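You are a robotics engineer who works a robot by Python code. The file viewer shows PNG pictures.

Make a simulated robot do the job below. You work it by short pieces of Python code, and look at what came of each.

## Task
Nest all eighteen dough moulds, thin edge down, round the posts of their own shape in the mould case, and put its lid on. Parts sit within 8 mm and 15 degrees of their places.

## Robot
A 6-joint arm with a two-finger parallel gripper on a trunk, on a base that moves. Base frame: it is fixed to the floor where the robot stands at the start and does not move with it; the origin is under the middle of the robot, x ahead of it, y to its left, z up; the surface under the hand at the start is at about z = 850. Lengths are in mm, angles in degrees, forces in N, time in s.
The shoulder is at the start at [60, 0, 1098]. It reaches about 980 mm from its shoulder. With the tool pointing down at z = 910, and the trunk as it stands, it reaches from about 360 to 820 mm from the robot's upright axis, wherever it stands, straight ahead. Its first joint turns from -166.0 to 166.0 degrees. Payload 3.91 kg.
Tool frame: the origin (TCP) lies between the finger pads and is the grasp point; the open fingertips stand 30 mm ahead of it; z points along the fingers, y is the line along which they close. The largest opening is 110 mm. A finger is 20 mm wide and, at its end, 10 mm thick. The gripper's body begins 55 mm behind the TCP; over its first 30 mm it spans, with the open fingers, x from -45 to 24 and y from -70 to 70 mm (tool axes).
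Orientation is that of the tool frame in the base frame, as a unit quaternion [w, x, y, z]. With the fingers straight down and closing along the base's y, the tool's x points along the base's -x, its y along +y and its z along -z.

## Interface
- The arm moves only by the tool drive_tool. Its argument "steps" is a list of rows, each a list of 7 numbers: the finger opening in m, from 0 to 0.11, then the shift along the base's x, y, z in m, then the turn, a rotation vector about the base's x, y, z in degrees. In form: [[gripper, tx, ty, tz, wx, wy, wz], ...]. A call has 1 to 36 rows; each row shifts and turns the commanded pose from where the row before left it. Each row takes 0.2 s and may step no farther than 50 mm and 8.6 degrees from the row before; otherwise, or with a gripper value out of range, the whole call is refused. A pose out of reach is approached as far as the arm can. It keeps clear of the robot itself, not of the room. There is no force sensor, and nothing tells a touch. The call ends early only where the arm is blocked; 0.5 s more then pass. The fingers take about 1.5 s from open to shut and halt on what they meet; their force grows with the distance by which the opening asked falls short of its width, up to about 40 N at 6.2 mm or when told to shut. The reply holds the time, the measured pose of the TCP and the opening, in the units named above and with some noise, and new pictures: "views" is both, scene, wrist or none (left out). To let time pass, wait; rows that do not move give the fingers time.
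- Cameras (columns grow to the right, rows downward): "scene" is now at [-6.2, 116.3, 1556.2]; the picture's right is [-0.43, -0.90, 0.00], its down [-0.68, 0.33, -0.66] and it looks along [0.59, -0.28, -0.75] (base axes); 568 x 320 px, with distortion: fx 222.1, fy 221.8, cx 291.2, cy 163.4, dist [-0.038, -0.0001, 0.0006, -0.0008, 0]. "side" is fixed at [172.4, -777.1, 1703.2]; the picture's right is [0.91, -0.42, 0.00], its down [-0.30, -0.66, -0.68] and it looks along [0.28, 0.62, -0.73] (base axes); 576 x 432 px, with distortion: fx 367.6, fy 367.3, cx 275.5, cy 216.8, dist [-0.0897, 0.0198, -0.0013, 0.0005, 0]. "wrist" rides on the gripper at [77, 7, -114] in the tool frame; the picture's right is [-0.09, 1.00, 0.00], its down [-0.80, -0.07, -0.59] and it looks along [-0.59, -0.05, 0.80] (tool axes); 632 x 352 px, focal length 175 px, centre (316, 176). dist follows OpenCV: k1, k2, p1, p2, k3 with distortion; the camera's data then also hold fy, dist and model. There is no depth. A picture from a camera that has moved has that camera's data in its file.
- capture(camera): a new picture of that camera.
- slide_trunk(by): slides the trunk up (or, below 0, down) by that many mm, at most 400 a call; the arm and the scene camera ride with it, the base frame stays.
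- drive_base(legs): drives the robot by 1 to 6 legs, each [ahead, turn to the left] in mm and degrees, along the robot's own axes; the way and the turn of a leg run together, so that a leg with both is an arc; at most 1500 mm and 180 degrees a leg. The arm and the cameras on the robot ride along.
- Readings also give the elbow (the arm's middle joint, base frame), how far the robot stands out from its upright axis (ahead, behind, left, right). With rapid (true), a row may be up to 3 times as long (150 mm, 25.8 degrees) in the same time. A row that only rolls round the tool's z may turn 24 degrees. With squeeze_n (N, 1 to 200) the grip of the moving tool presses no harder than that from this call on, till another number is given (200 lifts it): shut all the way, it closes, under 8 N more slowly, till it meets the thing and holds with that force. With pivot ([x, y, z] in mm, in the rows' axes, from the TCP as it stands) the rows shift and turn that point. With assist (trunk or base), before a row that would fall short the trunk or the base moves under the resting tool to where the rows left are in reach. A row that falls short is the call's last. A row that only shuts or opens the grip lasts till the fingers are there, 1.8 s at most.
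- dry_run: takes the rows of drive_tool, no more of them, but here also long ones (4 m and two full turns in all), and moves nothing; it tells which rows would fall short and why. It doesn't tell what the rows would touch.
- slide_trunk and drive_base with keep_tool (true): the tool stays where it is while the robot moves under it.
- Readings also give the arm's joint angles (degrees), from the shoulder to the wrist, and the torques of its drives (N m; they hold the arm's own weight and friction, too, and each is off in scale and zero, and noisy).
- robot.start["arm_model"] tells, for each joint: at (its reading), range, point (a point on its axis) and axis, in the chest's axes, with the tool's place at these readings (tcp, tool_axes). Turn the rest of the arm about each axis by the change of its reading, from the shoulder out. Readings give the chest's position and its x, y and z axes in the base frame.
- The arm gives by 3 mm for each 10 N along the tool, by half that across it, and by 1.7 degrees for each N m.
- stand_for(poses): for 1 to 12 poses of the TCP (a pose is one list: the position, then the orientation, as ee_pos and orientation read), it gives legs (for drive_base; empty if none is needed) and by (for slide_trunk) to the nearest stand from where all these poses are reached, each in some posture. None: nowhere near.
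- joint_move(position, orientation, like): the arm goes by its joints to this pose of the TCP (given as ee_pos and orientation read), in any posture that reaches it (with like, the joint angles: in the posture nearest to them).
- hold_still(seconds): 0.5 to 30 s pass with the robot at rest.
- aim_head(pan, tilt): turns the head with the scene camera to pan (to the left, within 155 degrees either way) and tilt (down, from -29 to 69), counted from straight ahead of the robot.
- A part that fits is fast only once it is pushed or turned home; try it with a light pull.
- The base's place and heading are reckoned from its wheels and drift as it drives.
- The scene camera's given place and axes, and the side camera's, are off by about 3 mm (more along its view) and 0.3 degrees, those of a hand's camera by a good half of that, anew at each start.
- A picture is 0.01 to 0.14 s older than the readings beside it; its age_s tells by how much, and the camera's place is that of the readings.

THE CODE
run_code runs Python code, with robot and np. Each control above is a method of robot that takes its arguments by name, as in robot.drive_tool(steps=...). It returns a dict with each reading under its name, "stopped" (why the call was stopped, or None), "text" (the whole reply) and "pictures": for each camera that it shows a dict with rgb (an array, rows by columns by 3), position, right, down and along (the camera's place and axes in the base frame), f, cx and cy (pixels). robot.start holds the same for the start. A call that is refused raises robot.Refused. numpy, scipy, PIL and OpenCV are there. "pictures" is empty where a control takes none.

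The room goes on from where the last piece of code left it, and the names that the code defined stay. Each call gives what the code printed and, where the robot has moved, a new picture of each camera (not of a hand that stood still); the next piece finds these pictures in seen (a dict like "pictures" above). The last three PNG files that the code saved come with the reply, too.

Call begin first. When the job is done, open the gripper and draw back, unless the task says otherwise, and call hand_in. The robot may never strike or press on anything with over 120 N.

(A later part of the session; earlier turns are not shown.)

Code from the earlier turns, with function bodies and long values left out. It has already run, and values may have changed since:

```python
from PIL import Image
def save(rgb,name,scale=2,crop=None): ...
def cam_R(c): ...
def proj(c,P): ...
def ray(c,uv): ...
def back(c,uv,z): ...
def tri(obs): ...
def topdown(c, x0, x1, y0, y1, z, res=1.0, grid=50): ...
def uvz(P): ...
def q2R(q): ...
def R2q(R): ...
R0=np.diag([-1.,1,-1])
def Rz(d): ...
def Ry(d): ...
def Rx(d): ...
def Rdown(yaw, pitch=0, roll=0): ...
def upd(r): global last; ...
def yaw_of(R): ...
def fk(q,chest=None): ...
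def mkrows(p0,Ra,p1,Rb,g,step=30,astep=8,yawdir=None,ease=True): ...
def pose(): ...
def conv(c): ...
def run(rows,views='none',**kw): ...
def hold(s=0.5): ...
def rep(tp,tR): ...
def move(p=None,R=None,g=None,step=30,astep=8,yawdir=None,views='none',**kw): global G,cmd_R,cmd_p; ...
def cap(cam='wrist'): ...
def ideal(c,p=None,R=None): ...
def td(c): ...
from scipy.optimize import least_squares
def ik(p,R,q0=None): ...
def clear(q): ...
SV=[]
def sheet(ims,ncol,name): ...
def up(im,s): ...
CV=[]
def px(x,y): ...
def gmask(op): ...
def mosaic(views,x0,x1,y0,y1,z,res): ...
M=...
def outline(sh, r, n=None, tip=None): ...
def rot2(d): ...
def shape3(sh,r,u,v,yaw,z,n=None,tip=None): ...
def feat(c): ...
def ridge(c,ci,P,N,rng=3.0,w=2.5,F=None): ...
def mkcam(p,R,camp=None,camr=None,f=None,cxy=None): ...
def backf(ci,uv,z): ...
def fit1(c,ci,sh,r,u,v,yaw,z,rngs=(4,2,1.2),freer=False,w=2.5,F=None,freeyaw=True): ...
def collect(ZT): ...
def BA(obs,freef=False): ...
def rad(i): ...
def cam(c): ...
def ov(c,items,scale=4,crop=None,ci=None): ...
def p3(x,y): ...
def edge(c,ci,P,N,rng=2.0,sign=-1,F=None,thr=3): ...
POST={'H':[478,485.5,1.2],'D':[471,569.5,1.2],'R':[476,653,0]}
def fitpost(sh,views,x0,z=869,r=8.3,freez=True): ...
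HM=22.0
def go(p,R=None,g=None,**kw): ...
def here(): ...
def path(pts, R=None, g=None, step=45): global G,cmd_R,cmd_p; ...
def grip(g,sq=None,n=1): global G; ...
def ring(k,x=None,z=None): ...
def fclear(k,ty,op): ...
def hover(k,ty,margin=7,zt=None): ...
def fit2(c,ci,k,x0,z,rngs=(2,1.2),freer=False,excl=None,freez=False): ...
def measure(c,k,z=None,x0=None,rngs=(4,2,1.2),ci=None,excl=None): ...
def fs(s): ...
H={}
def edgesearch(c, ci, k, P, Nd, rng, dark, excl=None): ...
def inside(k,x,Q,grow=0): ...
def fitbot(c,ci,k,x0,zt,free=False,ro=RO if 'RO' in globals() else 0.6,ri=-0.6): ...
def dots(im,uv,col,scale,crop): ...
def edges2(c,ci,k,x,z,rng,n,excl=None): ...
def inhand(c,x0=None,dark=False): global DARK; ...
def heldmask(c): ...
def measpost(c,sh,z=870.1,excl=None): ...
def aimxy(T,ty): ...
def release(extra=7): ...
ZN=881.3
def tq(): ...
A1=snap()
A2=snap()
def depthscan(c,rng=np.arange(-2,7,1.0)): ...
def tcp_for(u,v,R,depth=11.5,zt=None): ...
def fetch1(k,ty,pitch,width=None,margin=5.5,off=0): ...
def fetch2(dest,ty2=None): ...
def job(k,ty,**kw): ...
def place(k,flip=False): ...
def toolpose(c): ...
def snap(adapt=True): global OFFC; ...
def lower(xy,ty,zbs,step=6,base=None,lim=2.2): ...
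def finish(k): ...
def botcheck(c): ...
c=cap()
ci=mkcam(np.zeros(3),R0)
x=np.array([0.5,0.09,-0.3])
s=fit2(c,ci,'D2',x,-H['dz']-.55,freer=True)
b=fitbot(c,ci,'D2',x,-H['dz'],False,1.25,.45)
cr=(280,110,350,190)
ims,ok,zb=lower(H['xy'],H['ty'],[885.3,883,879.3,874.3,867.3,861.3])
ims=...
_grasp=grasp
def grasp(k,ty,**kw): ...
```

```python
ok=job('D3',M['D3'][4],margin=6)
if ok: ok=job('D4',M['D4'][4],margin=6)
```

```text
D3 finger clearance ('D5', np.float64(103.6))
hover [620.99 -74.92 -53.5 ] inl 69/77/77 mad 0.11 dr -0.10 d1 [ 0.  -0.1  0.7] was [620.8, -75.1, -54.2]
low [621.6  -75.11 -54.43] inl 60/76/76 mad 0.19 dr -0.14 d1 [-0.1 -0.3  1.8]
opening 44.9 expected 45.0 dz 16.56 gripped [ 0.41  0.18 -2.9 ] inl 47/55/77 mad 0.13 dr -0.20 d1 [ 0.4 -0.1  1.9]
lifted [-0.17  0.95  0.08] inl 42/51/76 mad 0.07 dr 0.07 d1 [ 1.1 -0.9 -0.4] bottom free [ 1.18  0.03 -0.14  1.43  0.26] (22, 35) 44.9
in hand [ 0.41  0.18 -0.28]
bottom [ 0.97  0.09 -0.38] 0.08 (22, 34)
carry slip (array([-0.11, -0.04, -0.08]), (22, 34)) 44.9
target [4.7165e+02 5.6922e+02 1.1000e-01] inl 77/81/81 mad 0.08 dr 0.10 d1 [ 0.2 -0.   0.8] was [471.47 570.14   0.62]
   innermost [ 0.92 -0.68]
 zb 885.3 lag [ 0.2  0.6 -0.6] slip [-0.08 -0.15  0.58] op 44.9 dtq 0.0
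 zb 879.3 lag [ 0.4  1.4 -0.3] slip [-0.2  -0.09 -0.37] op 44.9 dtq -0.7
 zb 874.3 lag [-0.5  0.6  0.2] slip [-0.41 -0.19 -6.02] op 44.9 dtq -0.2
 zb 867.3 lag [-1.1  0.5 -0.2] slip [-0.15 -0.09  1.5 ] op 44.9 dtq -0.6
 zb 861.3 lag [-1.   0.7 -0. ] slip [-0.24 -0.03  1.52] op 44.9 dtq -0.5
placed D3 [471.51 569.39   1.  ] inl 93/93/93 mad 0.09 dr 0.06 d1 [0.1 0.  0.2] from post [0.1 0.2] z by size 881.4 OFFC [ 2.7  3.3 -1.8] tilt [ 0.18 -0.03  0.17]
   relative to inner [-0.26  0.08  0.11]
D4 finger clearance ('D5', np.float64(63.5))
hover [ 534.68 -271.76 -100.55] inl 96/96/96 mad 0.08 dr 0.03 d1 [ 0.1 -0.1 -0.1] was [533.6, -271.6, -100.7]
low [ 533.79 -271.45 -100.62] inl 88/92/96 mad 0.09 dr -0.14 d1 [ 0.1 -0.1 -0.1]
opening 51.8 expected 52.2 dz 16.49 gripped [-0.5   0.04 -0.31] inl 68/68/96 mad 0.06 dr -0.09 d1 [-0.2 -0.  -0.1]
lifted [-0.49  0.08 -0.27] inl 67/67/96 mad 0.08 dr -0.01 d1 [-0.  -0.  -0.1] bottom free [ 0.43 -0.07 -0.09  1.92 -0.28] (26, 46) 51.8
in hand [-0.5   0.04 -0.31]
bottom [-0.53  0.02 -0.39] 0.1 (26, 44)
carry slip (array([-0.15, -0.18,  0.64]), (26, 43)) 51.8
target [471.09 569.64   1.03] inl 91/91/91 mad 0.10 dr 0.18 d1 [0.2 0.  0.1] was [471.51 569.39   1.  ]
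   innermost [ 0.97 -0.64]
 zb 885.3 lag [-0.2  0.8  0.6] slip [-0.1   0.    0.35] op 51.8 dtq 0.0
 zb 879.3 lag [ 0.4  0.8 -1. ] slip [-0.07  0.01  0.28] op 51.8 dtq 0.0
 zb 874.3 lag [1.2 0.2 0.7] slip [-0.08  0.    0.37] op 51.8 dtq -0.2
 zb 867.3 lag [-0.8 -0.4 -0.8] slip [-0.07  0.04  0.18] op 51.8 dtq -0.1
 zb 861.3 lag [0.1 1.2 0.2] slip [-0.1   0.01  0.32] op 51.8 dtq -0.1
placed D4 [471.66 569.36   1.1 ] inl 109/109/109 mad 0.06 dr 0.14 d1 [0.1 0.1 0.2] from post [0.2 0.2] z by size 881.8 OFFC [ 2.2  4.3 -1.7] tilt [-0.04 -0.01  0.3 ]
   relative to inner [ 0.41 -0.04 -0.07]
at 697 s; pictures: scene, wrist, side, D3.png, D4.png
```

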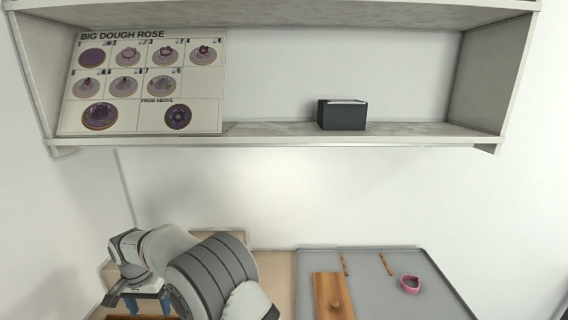

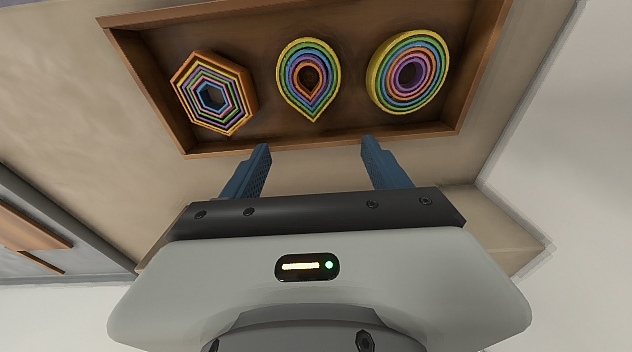

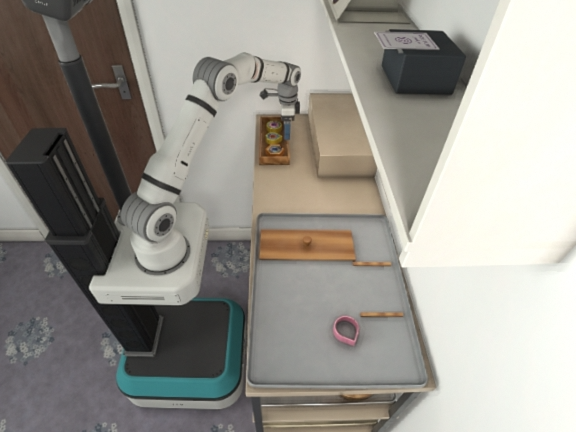

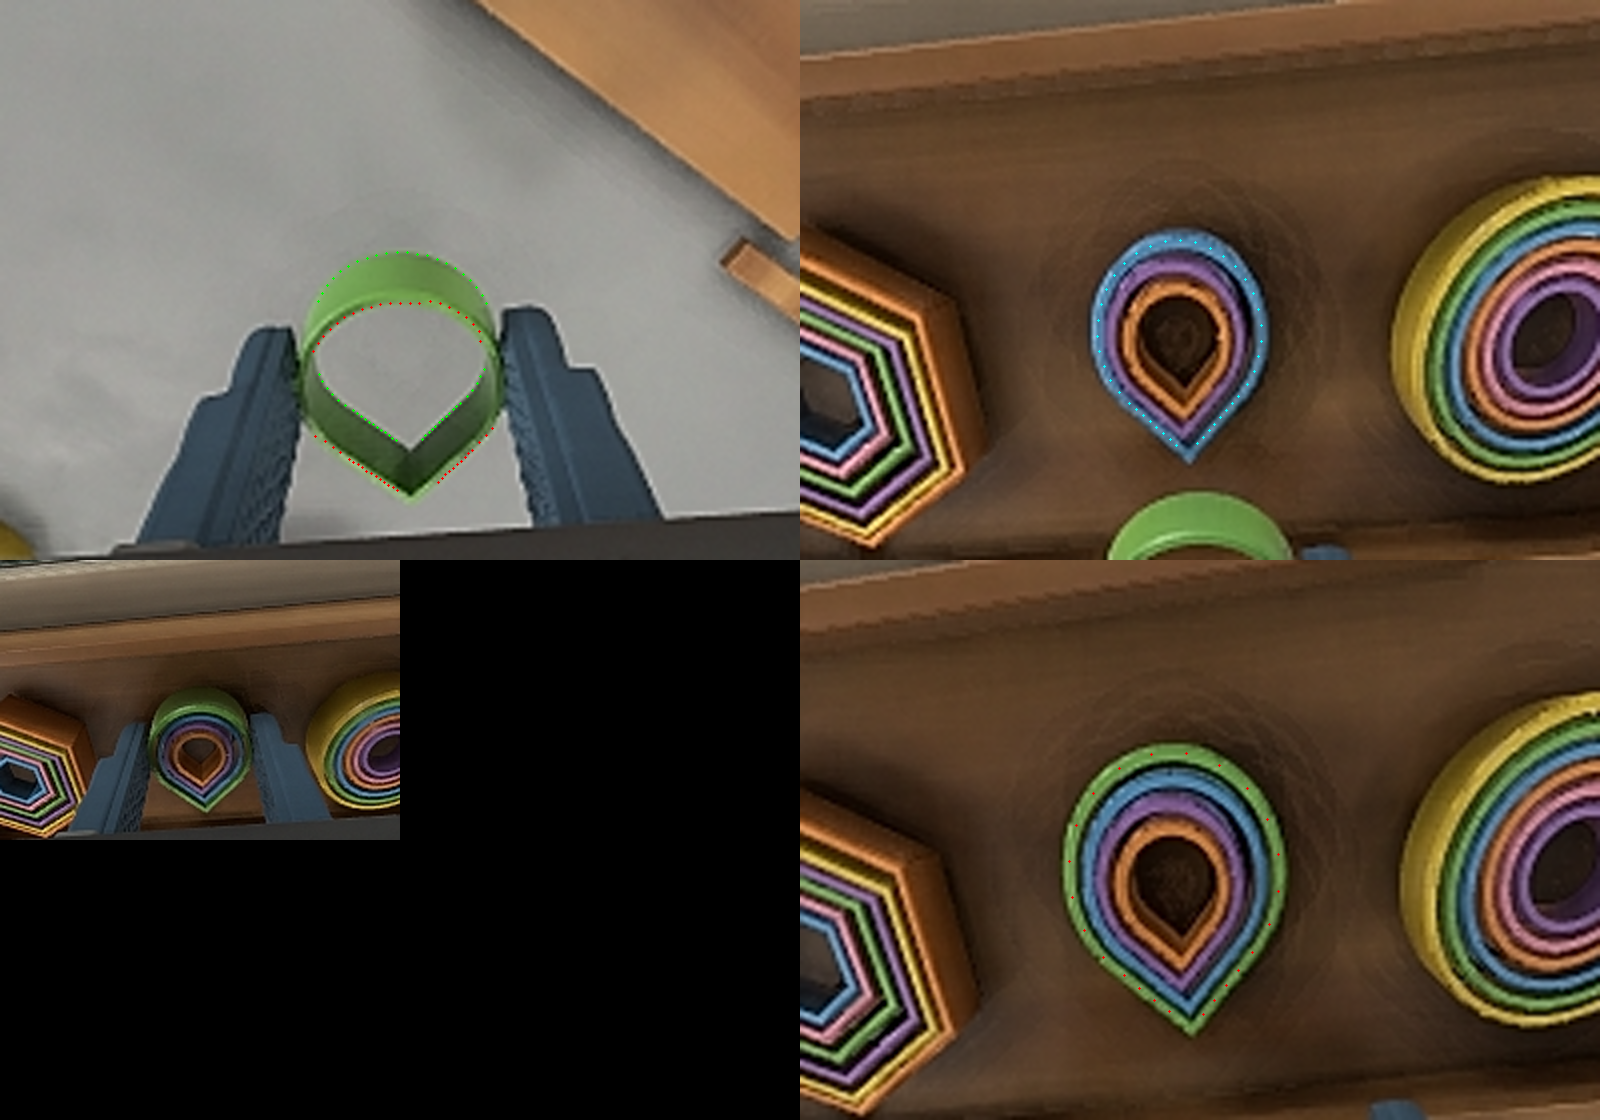

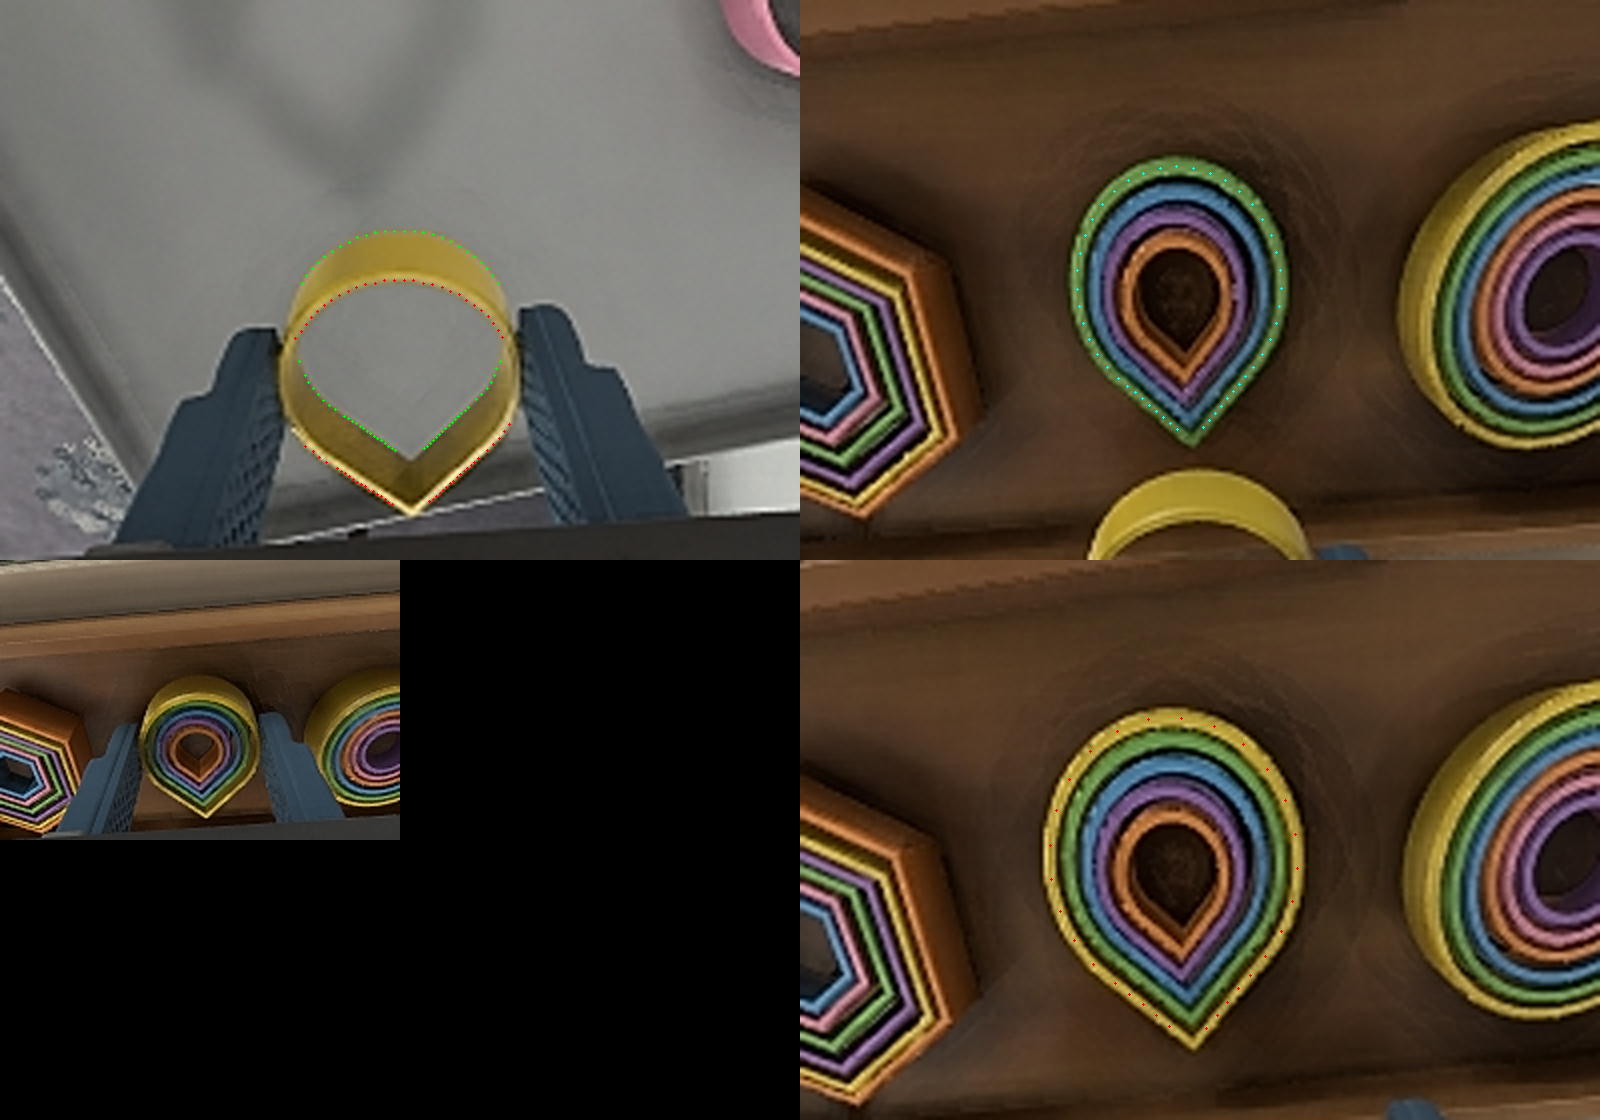

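```python
ok=job('D5',M['D5'][4],margin=6)
```

```text
D5 finger clearance None
hover [ 658.8  -223.32  -67.77] inl 108/109/109 mad 0.10 dr -0.03 d1 [ 0.  -0.   0.1] was [658.9, -223.3, -67.5]
low [ 659.43 -223.16  -67.7 ] inl 103/104/108 mad 0.07 dr -0.01 d1 [-0.  -0.1  0.3]
opening 59.5 expected 59.5 dz 16.72 gripped [-0.2   0.11 -0.62] inl 75/76/109 mad 0.07 dr -0.08 d1 [0. 0. 0.]
lifted [-1.34  0.15 -0.31] inl 79/83/108 mad 0.12 dr -0.09 d1 [ 1.2  0.  -0.4] bottom free [ 0.8   0.05 -0.46  1.99 -0.19] (28, 55) 59.5
in hand [-0.2   0.15 -0.62]
bottom [-0.09  0.14 -0.65] 0.09 (27, 54)
carry slip (array([ 0.01,  0.04, -0.2 ]), (27, 54)) 59.5
target [471.99 569.05   1.03] inl 90/90/90 mad 0.06 dr 1.46 d1 [0.1 0.  0.4] was [471.66 569.36   1.1 ]
   innermost [ 0.37 -0.41]
 zb 885.3 lag [0.7 0.8 0.2] slip [-0.09 -0.18  0.17] op 59.5 dtq 0.0
 zb 879.3 lag [0.  1.3 0.1] slip [-0.2  -0.09  0.12] op 59.5 dtq -0.8
 zb 874.3 lag [-0.   0.9  0.1] slip [-0.99 -0.76  2.8 ] op 59.5 dtq -0.1
 zb 867.3 lag [ 0.4  0.3 -0.2] slip [-0.13 -0.07  2.9 ] op 59.5 dtq -0.7
 zb 861.3 lag [0.1 1.2 0.7] slip [ 0.04 -0.11 -1.76] op 59.5 dtq -0.8
placed D5 [472.44 570.21   1.37] inl 118/118/118 mad 0.09 dr 0.22 d1 [0.  0.  0.1] from post [1. 1.] z by size 882.0 OFFC [ 2.5  4.1 -1.6] tilt [0.12 0.05 0.26]
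   relative to inner [0.91 0.28 0.31]
at 726 s; pictures: scene, wrist, side, D5.png
```

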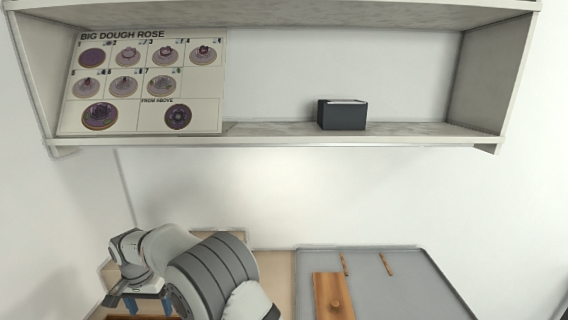

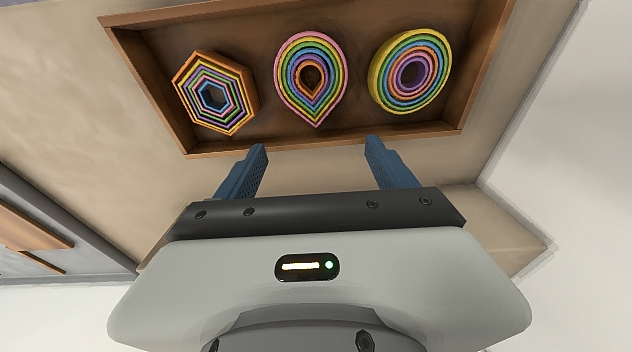

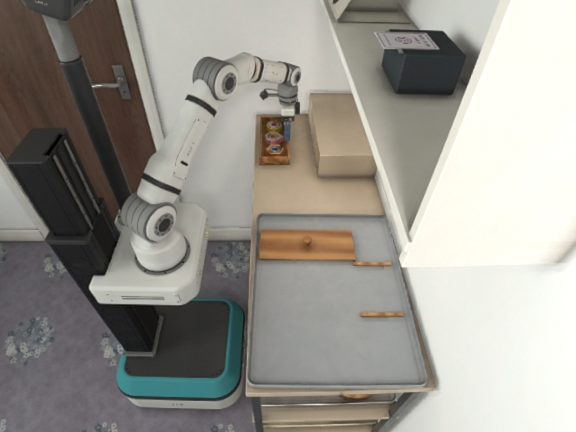

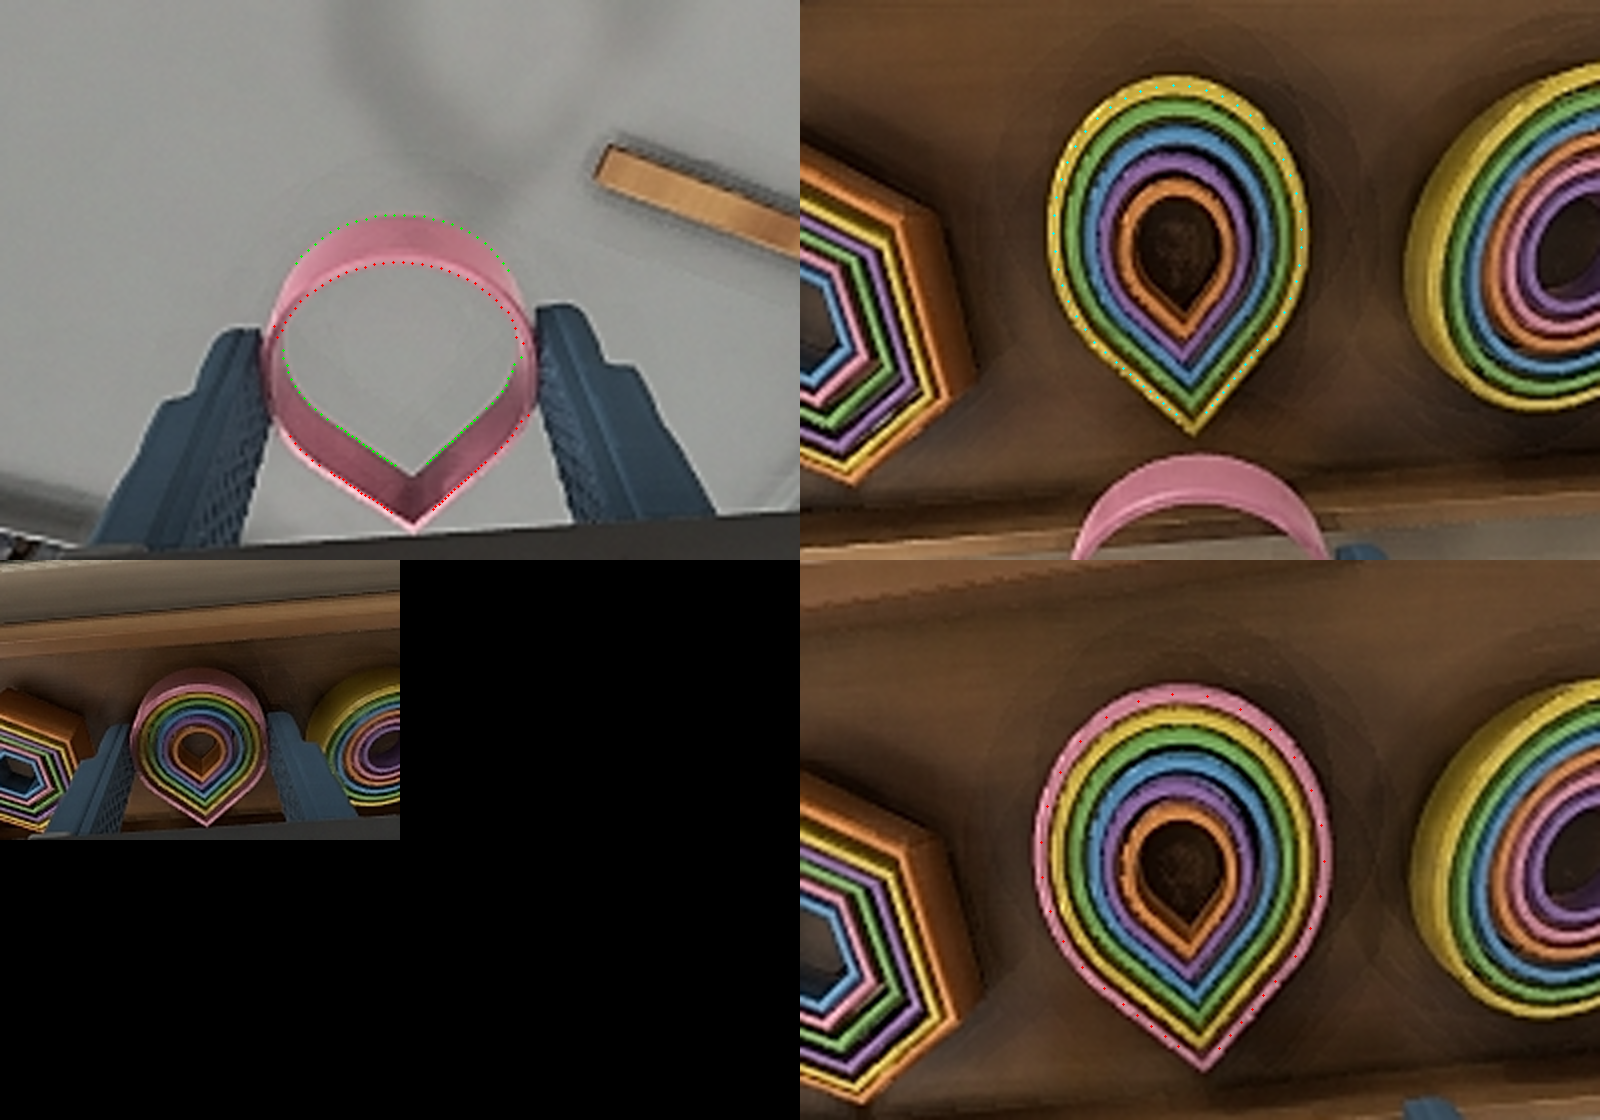

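```python
FV=[]
grip(110)
for p in [(545,480,930),(545,565,930),(545,645,935),(470,645,935),(470,565,945),(470,480,935)]:
    go(p,Rdown(0)); FV.append(snap())
for sh,a,b in(('H',0,5),('D',1,4),('R',2,3)):
    for i in range(6):
        k=f'{sh}{i}'; x0=M[k][2:5] if sh!='H' else [479.5+0.6*i,485.8,1.2]
        ca_,cb_=FV[a],FV[b]
        s=fit1(ca_,cam(ca_),sh,rad(i),*x0,ZN,rngs=(1.6,1.2,1.0)); s2=fit1(cb_,cam(cb_),sh,rad(i),*s['x'][:3],ZN,rngs=(1.6,1.2,1.0))
        t1=(s['x'][0]-cam(ca_)['position'][0])/(cam(ca_)['position'][2]-ZN); t2=(s['x'][0]-cam(cb_)['position'][0])/(cam(cb_)['position'][2]-ZN)
        print(k,'from post',np.round(s['x'][:2]-POST[sh][:2],1),'yaw',round(s['x'][2],1),'inl',s['inl'],s2['inl'],s['N'],'top z',round(ZN+(s2['x'][0]-s['x'][0])/(t2-t1),1))
        M[k][2:5]=list(s['x'][:3])
go([480,450,960]); path([[480,400,960]],Rdown(90,35)); go([480,500,935]); O1=snap()
Image.fromarray(ov(O1,[],6,(200,20,440,190))).save('a.png')
Image.fromarray(ov(FV[4],[],4)).save('b.png')
```

```text
H0 from post [ 1.8 -0.7] yaw 1.0 inl 24 23 24 top z 879.9
H1 from post [ 1.9 -1.1] yaw 1.2 inl 30 29 30 top z 879.7
H2 from post [ 2.6 -0.5] yaw 1.4 inl 34 38 42 top z 879.6
H3 from post [ 3.8 -0.2] yaw 1.1 inl 44 32 48 top z 879.1
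H4 from post [ 4.3 -0.3] yaw 0.9 inl 60 60 60 top z 880.0
H5 from post [ 3.3 -0.2] yaw 0.9 inl 66 66 66 top z 880.1
D0 from post [ 0.9 -1.1] yaw 1.1 inl 24 24 24 top z 880.9
D1 from post [ 0.4 -1.1] yaw 1.0 inl 27 30 30 top z 880.9
D2 from post [ 0.2 -0.3] yaw 1.1 inl 42 42 42 top z 880.5
D3 from post [-0.1 -0.4] yaw 1.2 inl 48 48 48 top z 881.1
D4 from post [ 0.6 -0.5] yaw 1.2 inl 56 59 60 top z 880.5
D5 from post [ 1.3 -0.2] yaw 1.3 inl 57 61 66 top z 880.1
R0 from post [ 0.5 -0.3] yaw 0.0 inl 21 24 24 top z 882.5
R1 from post [ 0.6 -0.5] yaw -0.0 inl 30 30 30 top z 882.5
R2 from post [ 0.6 -0.3] yaw -0.0 inl 42 42 42 top z 882.6
R3 from post [ 1.3 -0.4] yaw 0.0 inl 48 47 48 top z 882.3
R4 from post [ 1.8 -0.5] yaw 0.0 inl 60 60 60 top z 882.4
R5 from post [ 1.8 -0.7] yaw 0.0 inl 66 64 66 top z 882.2
at 742 s; pictures: scene, wrist, side, a.png, b.png
```

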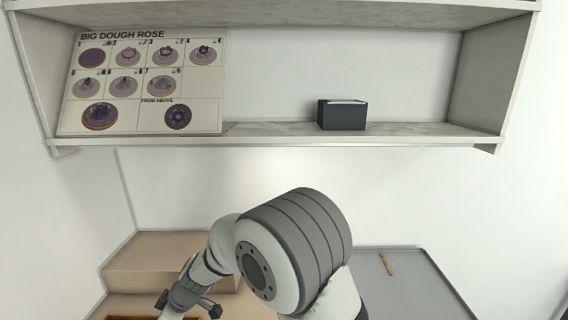

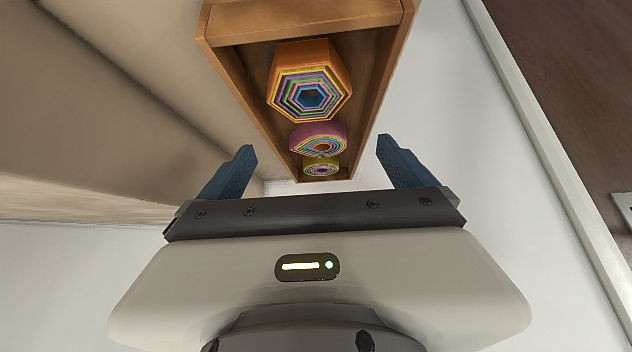

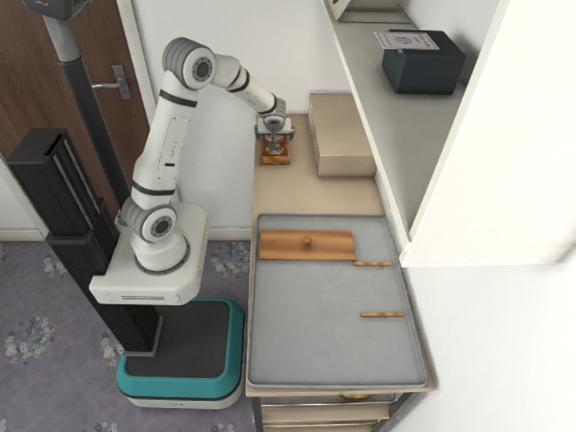

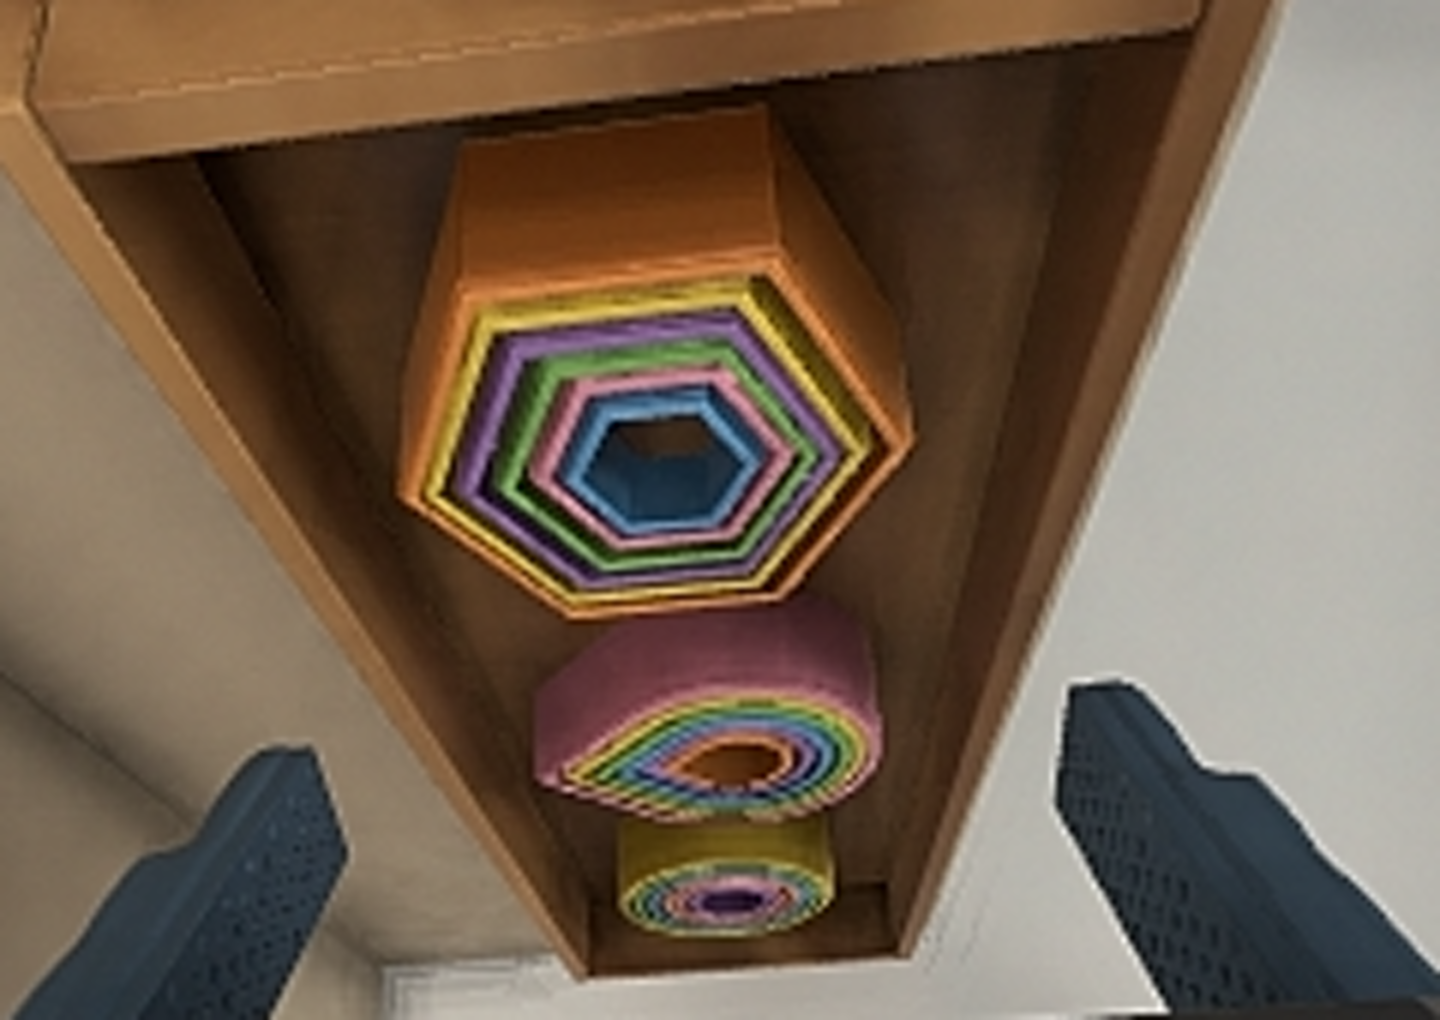

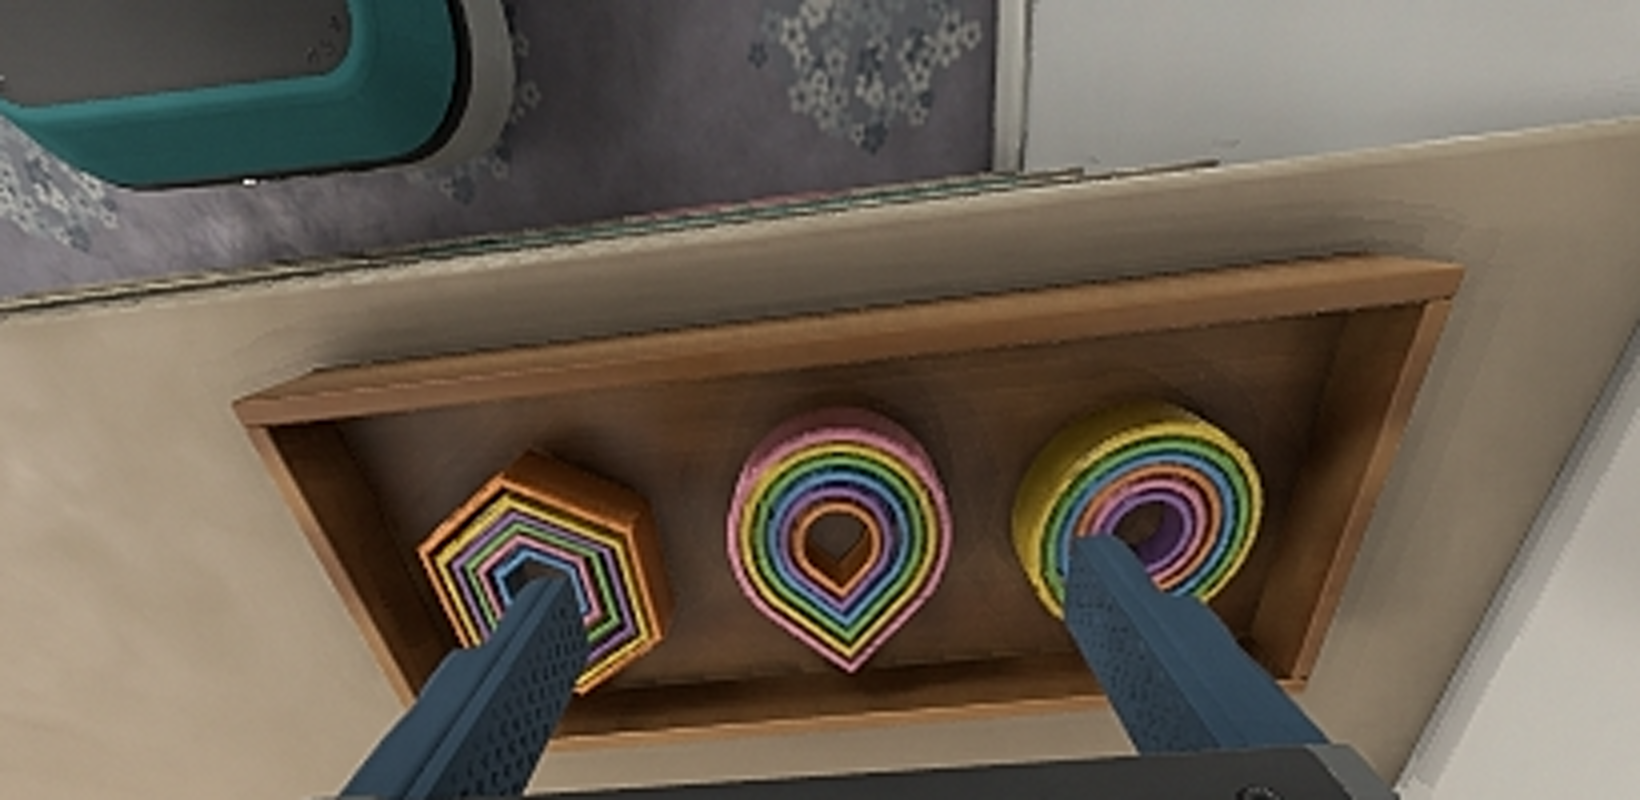

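```python
go([480,470,960]); path([[482,485.8,950]],Rdown(1.0),66)
go([482,485.8,925]); c=snap(); s=fit1(c,cam(c),'H',rad(5),*M['H5'][2:5],ZN,rngs=(1.6,1.2)); print(s['x'],s['inl'])
xy=s['x'][:2]; go([*xy,915]); b=tq(); go([*xy,ZN+19],step=5); move(); print('dtq',tq()-b)
assert tq()-b<2
print(grip(0,14),grip(0,14,2))
go([xy[0],xy[1],ZN+19.6],step=1); go([xy[0]-3.6,xy[1]+0.2,ZN+19.6],step=1); move(); go([xy[0]-3.6,xy[1]+0.2,ZN+18.8],step=1); move()
grip(65.5,None,3); go([xy[0]-3.6,xy[1],930],step=12); go([545,480,930],Rdown(0),g=110); c=snap()
for i in range(6):
    k=f'H{i}'; x0=np.array(M[k][2:5])-[[0,0,0,0.3,1.2,2.8][i],0,0]; s=fit1(c,cam(c),'H',rad(i),*x0,ZN,rngs=(1.6,1.2,1.0)); print(k,np.round(s['x'][:2]-POST['H'][:2],1),round(s['x'][2],1),s['inl'],s['N'])
FV.append(c)
Image.fromarray(ov(c,[],5,(215,0,415,140))).save('a.png')
LV=[]
path([[540,250,960],[560,48,960]],Rdown(0)); LV.append(snap())
go([640,48,945]); LV.append(snap())
path([[575,48,950]],Rdown(90)); LV.append(snap())
path([[575,110,950]],Rdown(90)); LV.append(snap())
sheet([ov(c,[],1.5,(0,0,632,200)) for c in LV],2,'b.png')
```

```text
[482.018157   486.41851348   1.1017146   28.63937924] 54
dtq -0.490000000000002
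59.2 59.2
H0 [ 0.9 -0.8] 0.7 22 24
H1 [ 1.  -1.2] 1.1 30 30
H2 [ 1.6 -0.5] 1.4 42 42
H3 [ 3.9 -0.4] 0.9 30 48
H4 [ 3.2 -0.3] 1.3 39 60
H5 [-1.1 -0.3] 1.1 63 66
at 768 s; pictures: scene, wrist, side, a.png, b.png
```

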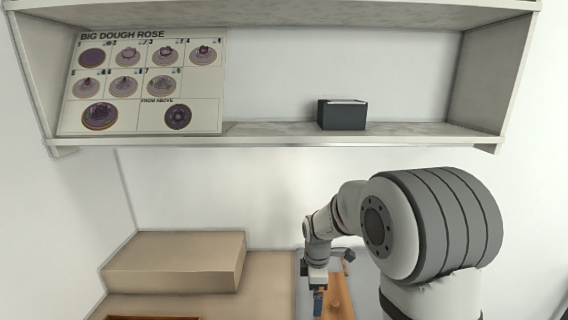

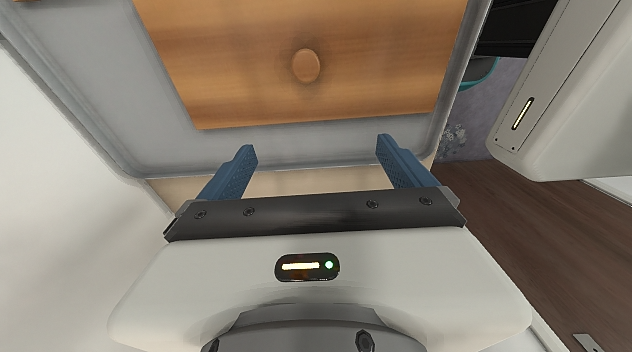

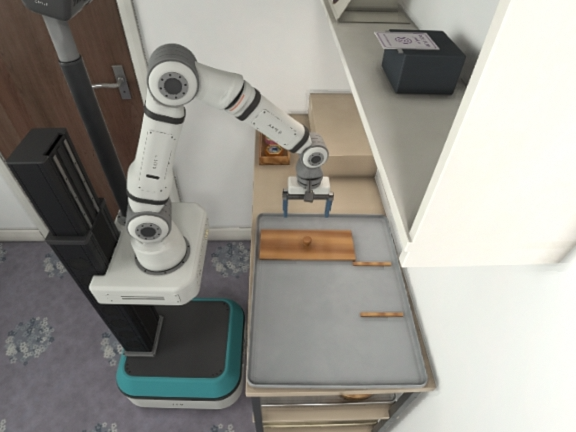

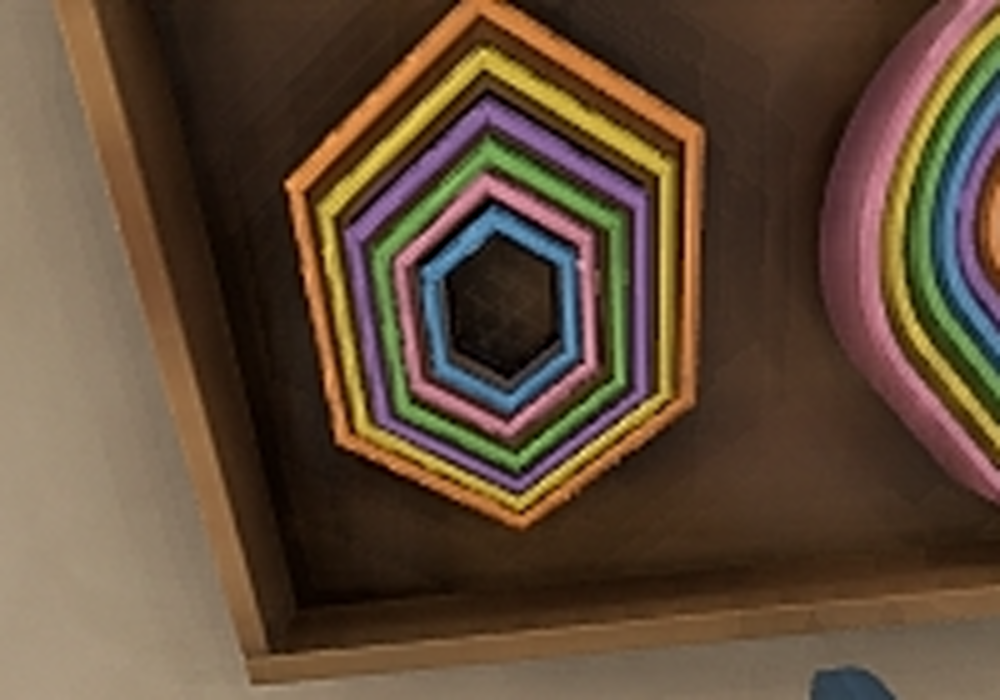

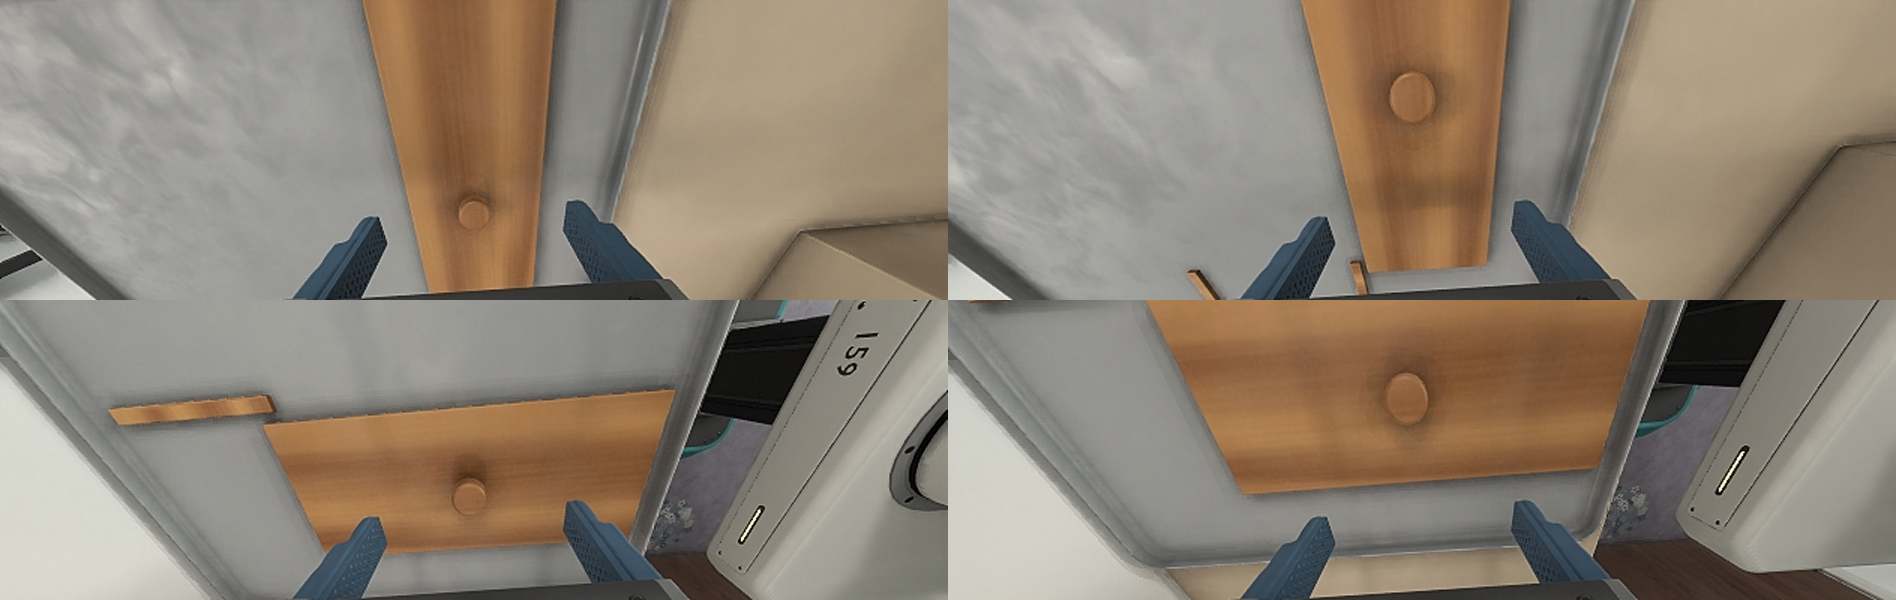

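```python
path([[575,0,955]],Rdown(90,42)); go([575,45,925]); L5=snap(); go([700,20,925]); L6=snap(); go([600,20,950]); 
sheet([ov(L5,[],5,(190,30,440,190)),ov(L6,[],5,(190,30,440,190))],1,'a.png')
def rectpts(x,L,Wd,z,n=14):
    P=[];N=[]
    for s in(-1,1):
        for t in np.linspace(-.93,.93,n*2): P.append((t*L/2,s*Wd/2));N.append((0,s))
        for t in np.linspace(-.85,.85,n): P.append((s*L/2,t*Wd/2));N.append((s,0))
    A=rot2(x[2]); P=np.array(P)@A.T+x[:2]; N=np.array(N,float)@A.T
    return np.c_[P,np.full(len(P),z)],np.c_[N,np.zeros(len(P))]
def woodF(c):
    a=c['rgb'].astype(np.float32); return 300*(a[...,0]-a[...,2])/(a.sum(2)+20)
def fitrect(views,x0,free=(1,1,1,1,1,1),rngs=(4,2,1.2),cams=None,both=False):
    x=np.array(x0,float); x0=x.copy(); cams=[cam(c) for c in views] if cams is None else cams
    for rng in rngs:
        ob=[]
        for c,ci in zip(views,cams):
            P,N=rectpts(x,x[3],x[4],x[5]); uv,ok,val,off=edge(c,ci,P,N,rng,F=woodF(c),thr=3)
            d=P-ci['position']; ok&=(((N*d).sum(1)/abs(d[:,2]))>(-9 if both else 0.02))&(np.linalg.norm(d,axis=1)<290); ob.append((ci,uv,ok))
        def f(x):
            P,N=rectpts(x,x[3],x[4],x[5])
            return np.concatenate([((backf(ci,uv,x[5])-P)*N).sum(1)[ok] for ci,uv,ok in ob]+[(x-x0)*np.where(free,.02,30)])
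        s=least_squares(f,x,loss='cauchy',f_scale=.6); x=s.x
    return x,[int(o[2].sum()) for o in ob],round(float(np.median(np.abs(s.fun[:-6]))),2)
LID=fitrect(LV+[A1,A2,SV[1],SV[2],SV[6],SV[7]],[576,47.5,0,277,112,860.5]); print('lid',np.round(LID[0],2),LID[1:])
CASE=fitrect(CV,[477.5,569,91.1,277,112,883]); print('case old',np.round(CASE[0],2),CASE[1:])
CASE2=fitrect(FV,CASE[0],free=(1,1,1,0,0,0)); print('case now',np.round(CASE2[0],2),CASE2[1:])
Image.fromarray(np.hstack([topdown(cam(c),545,605,18,78,880,0.15,0) for c in LV])).save('b.png')
```

```text
lid [ 5.7788e+02  4.8470e+01 -3.4000e-01  2.7721e+02  1.1341e+02  8.6020e+02] ([44, 50, 44, 54, 10, 14, 2, 11, 22, 13], 0.34)
case old [476.79 569.74  91.09 269.66 105.79 883.03] ([39, 49, 50, 44, 41, 45, 16, 30, 37, 39], 0.29)
case now [474.82 568.66  91.01 264.52 105.79 884.91] ([47, 50, 51, 42, 43, 45, 47], 0.3)
at 774 s; pictures: scene, wrist, side, a.png, b.png
```

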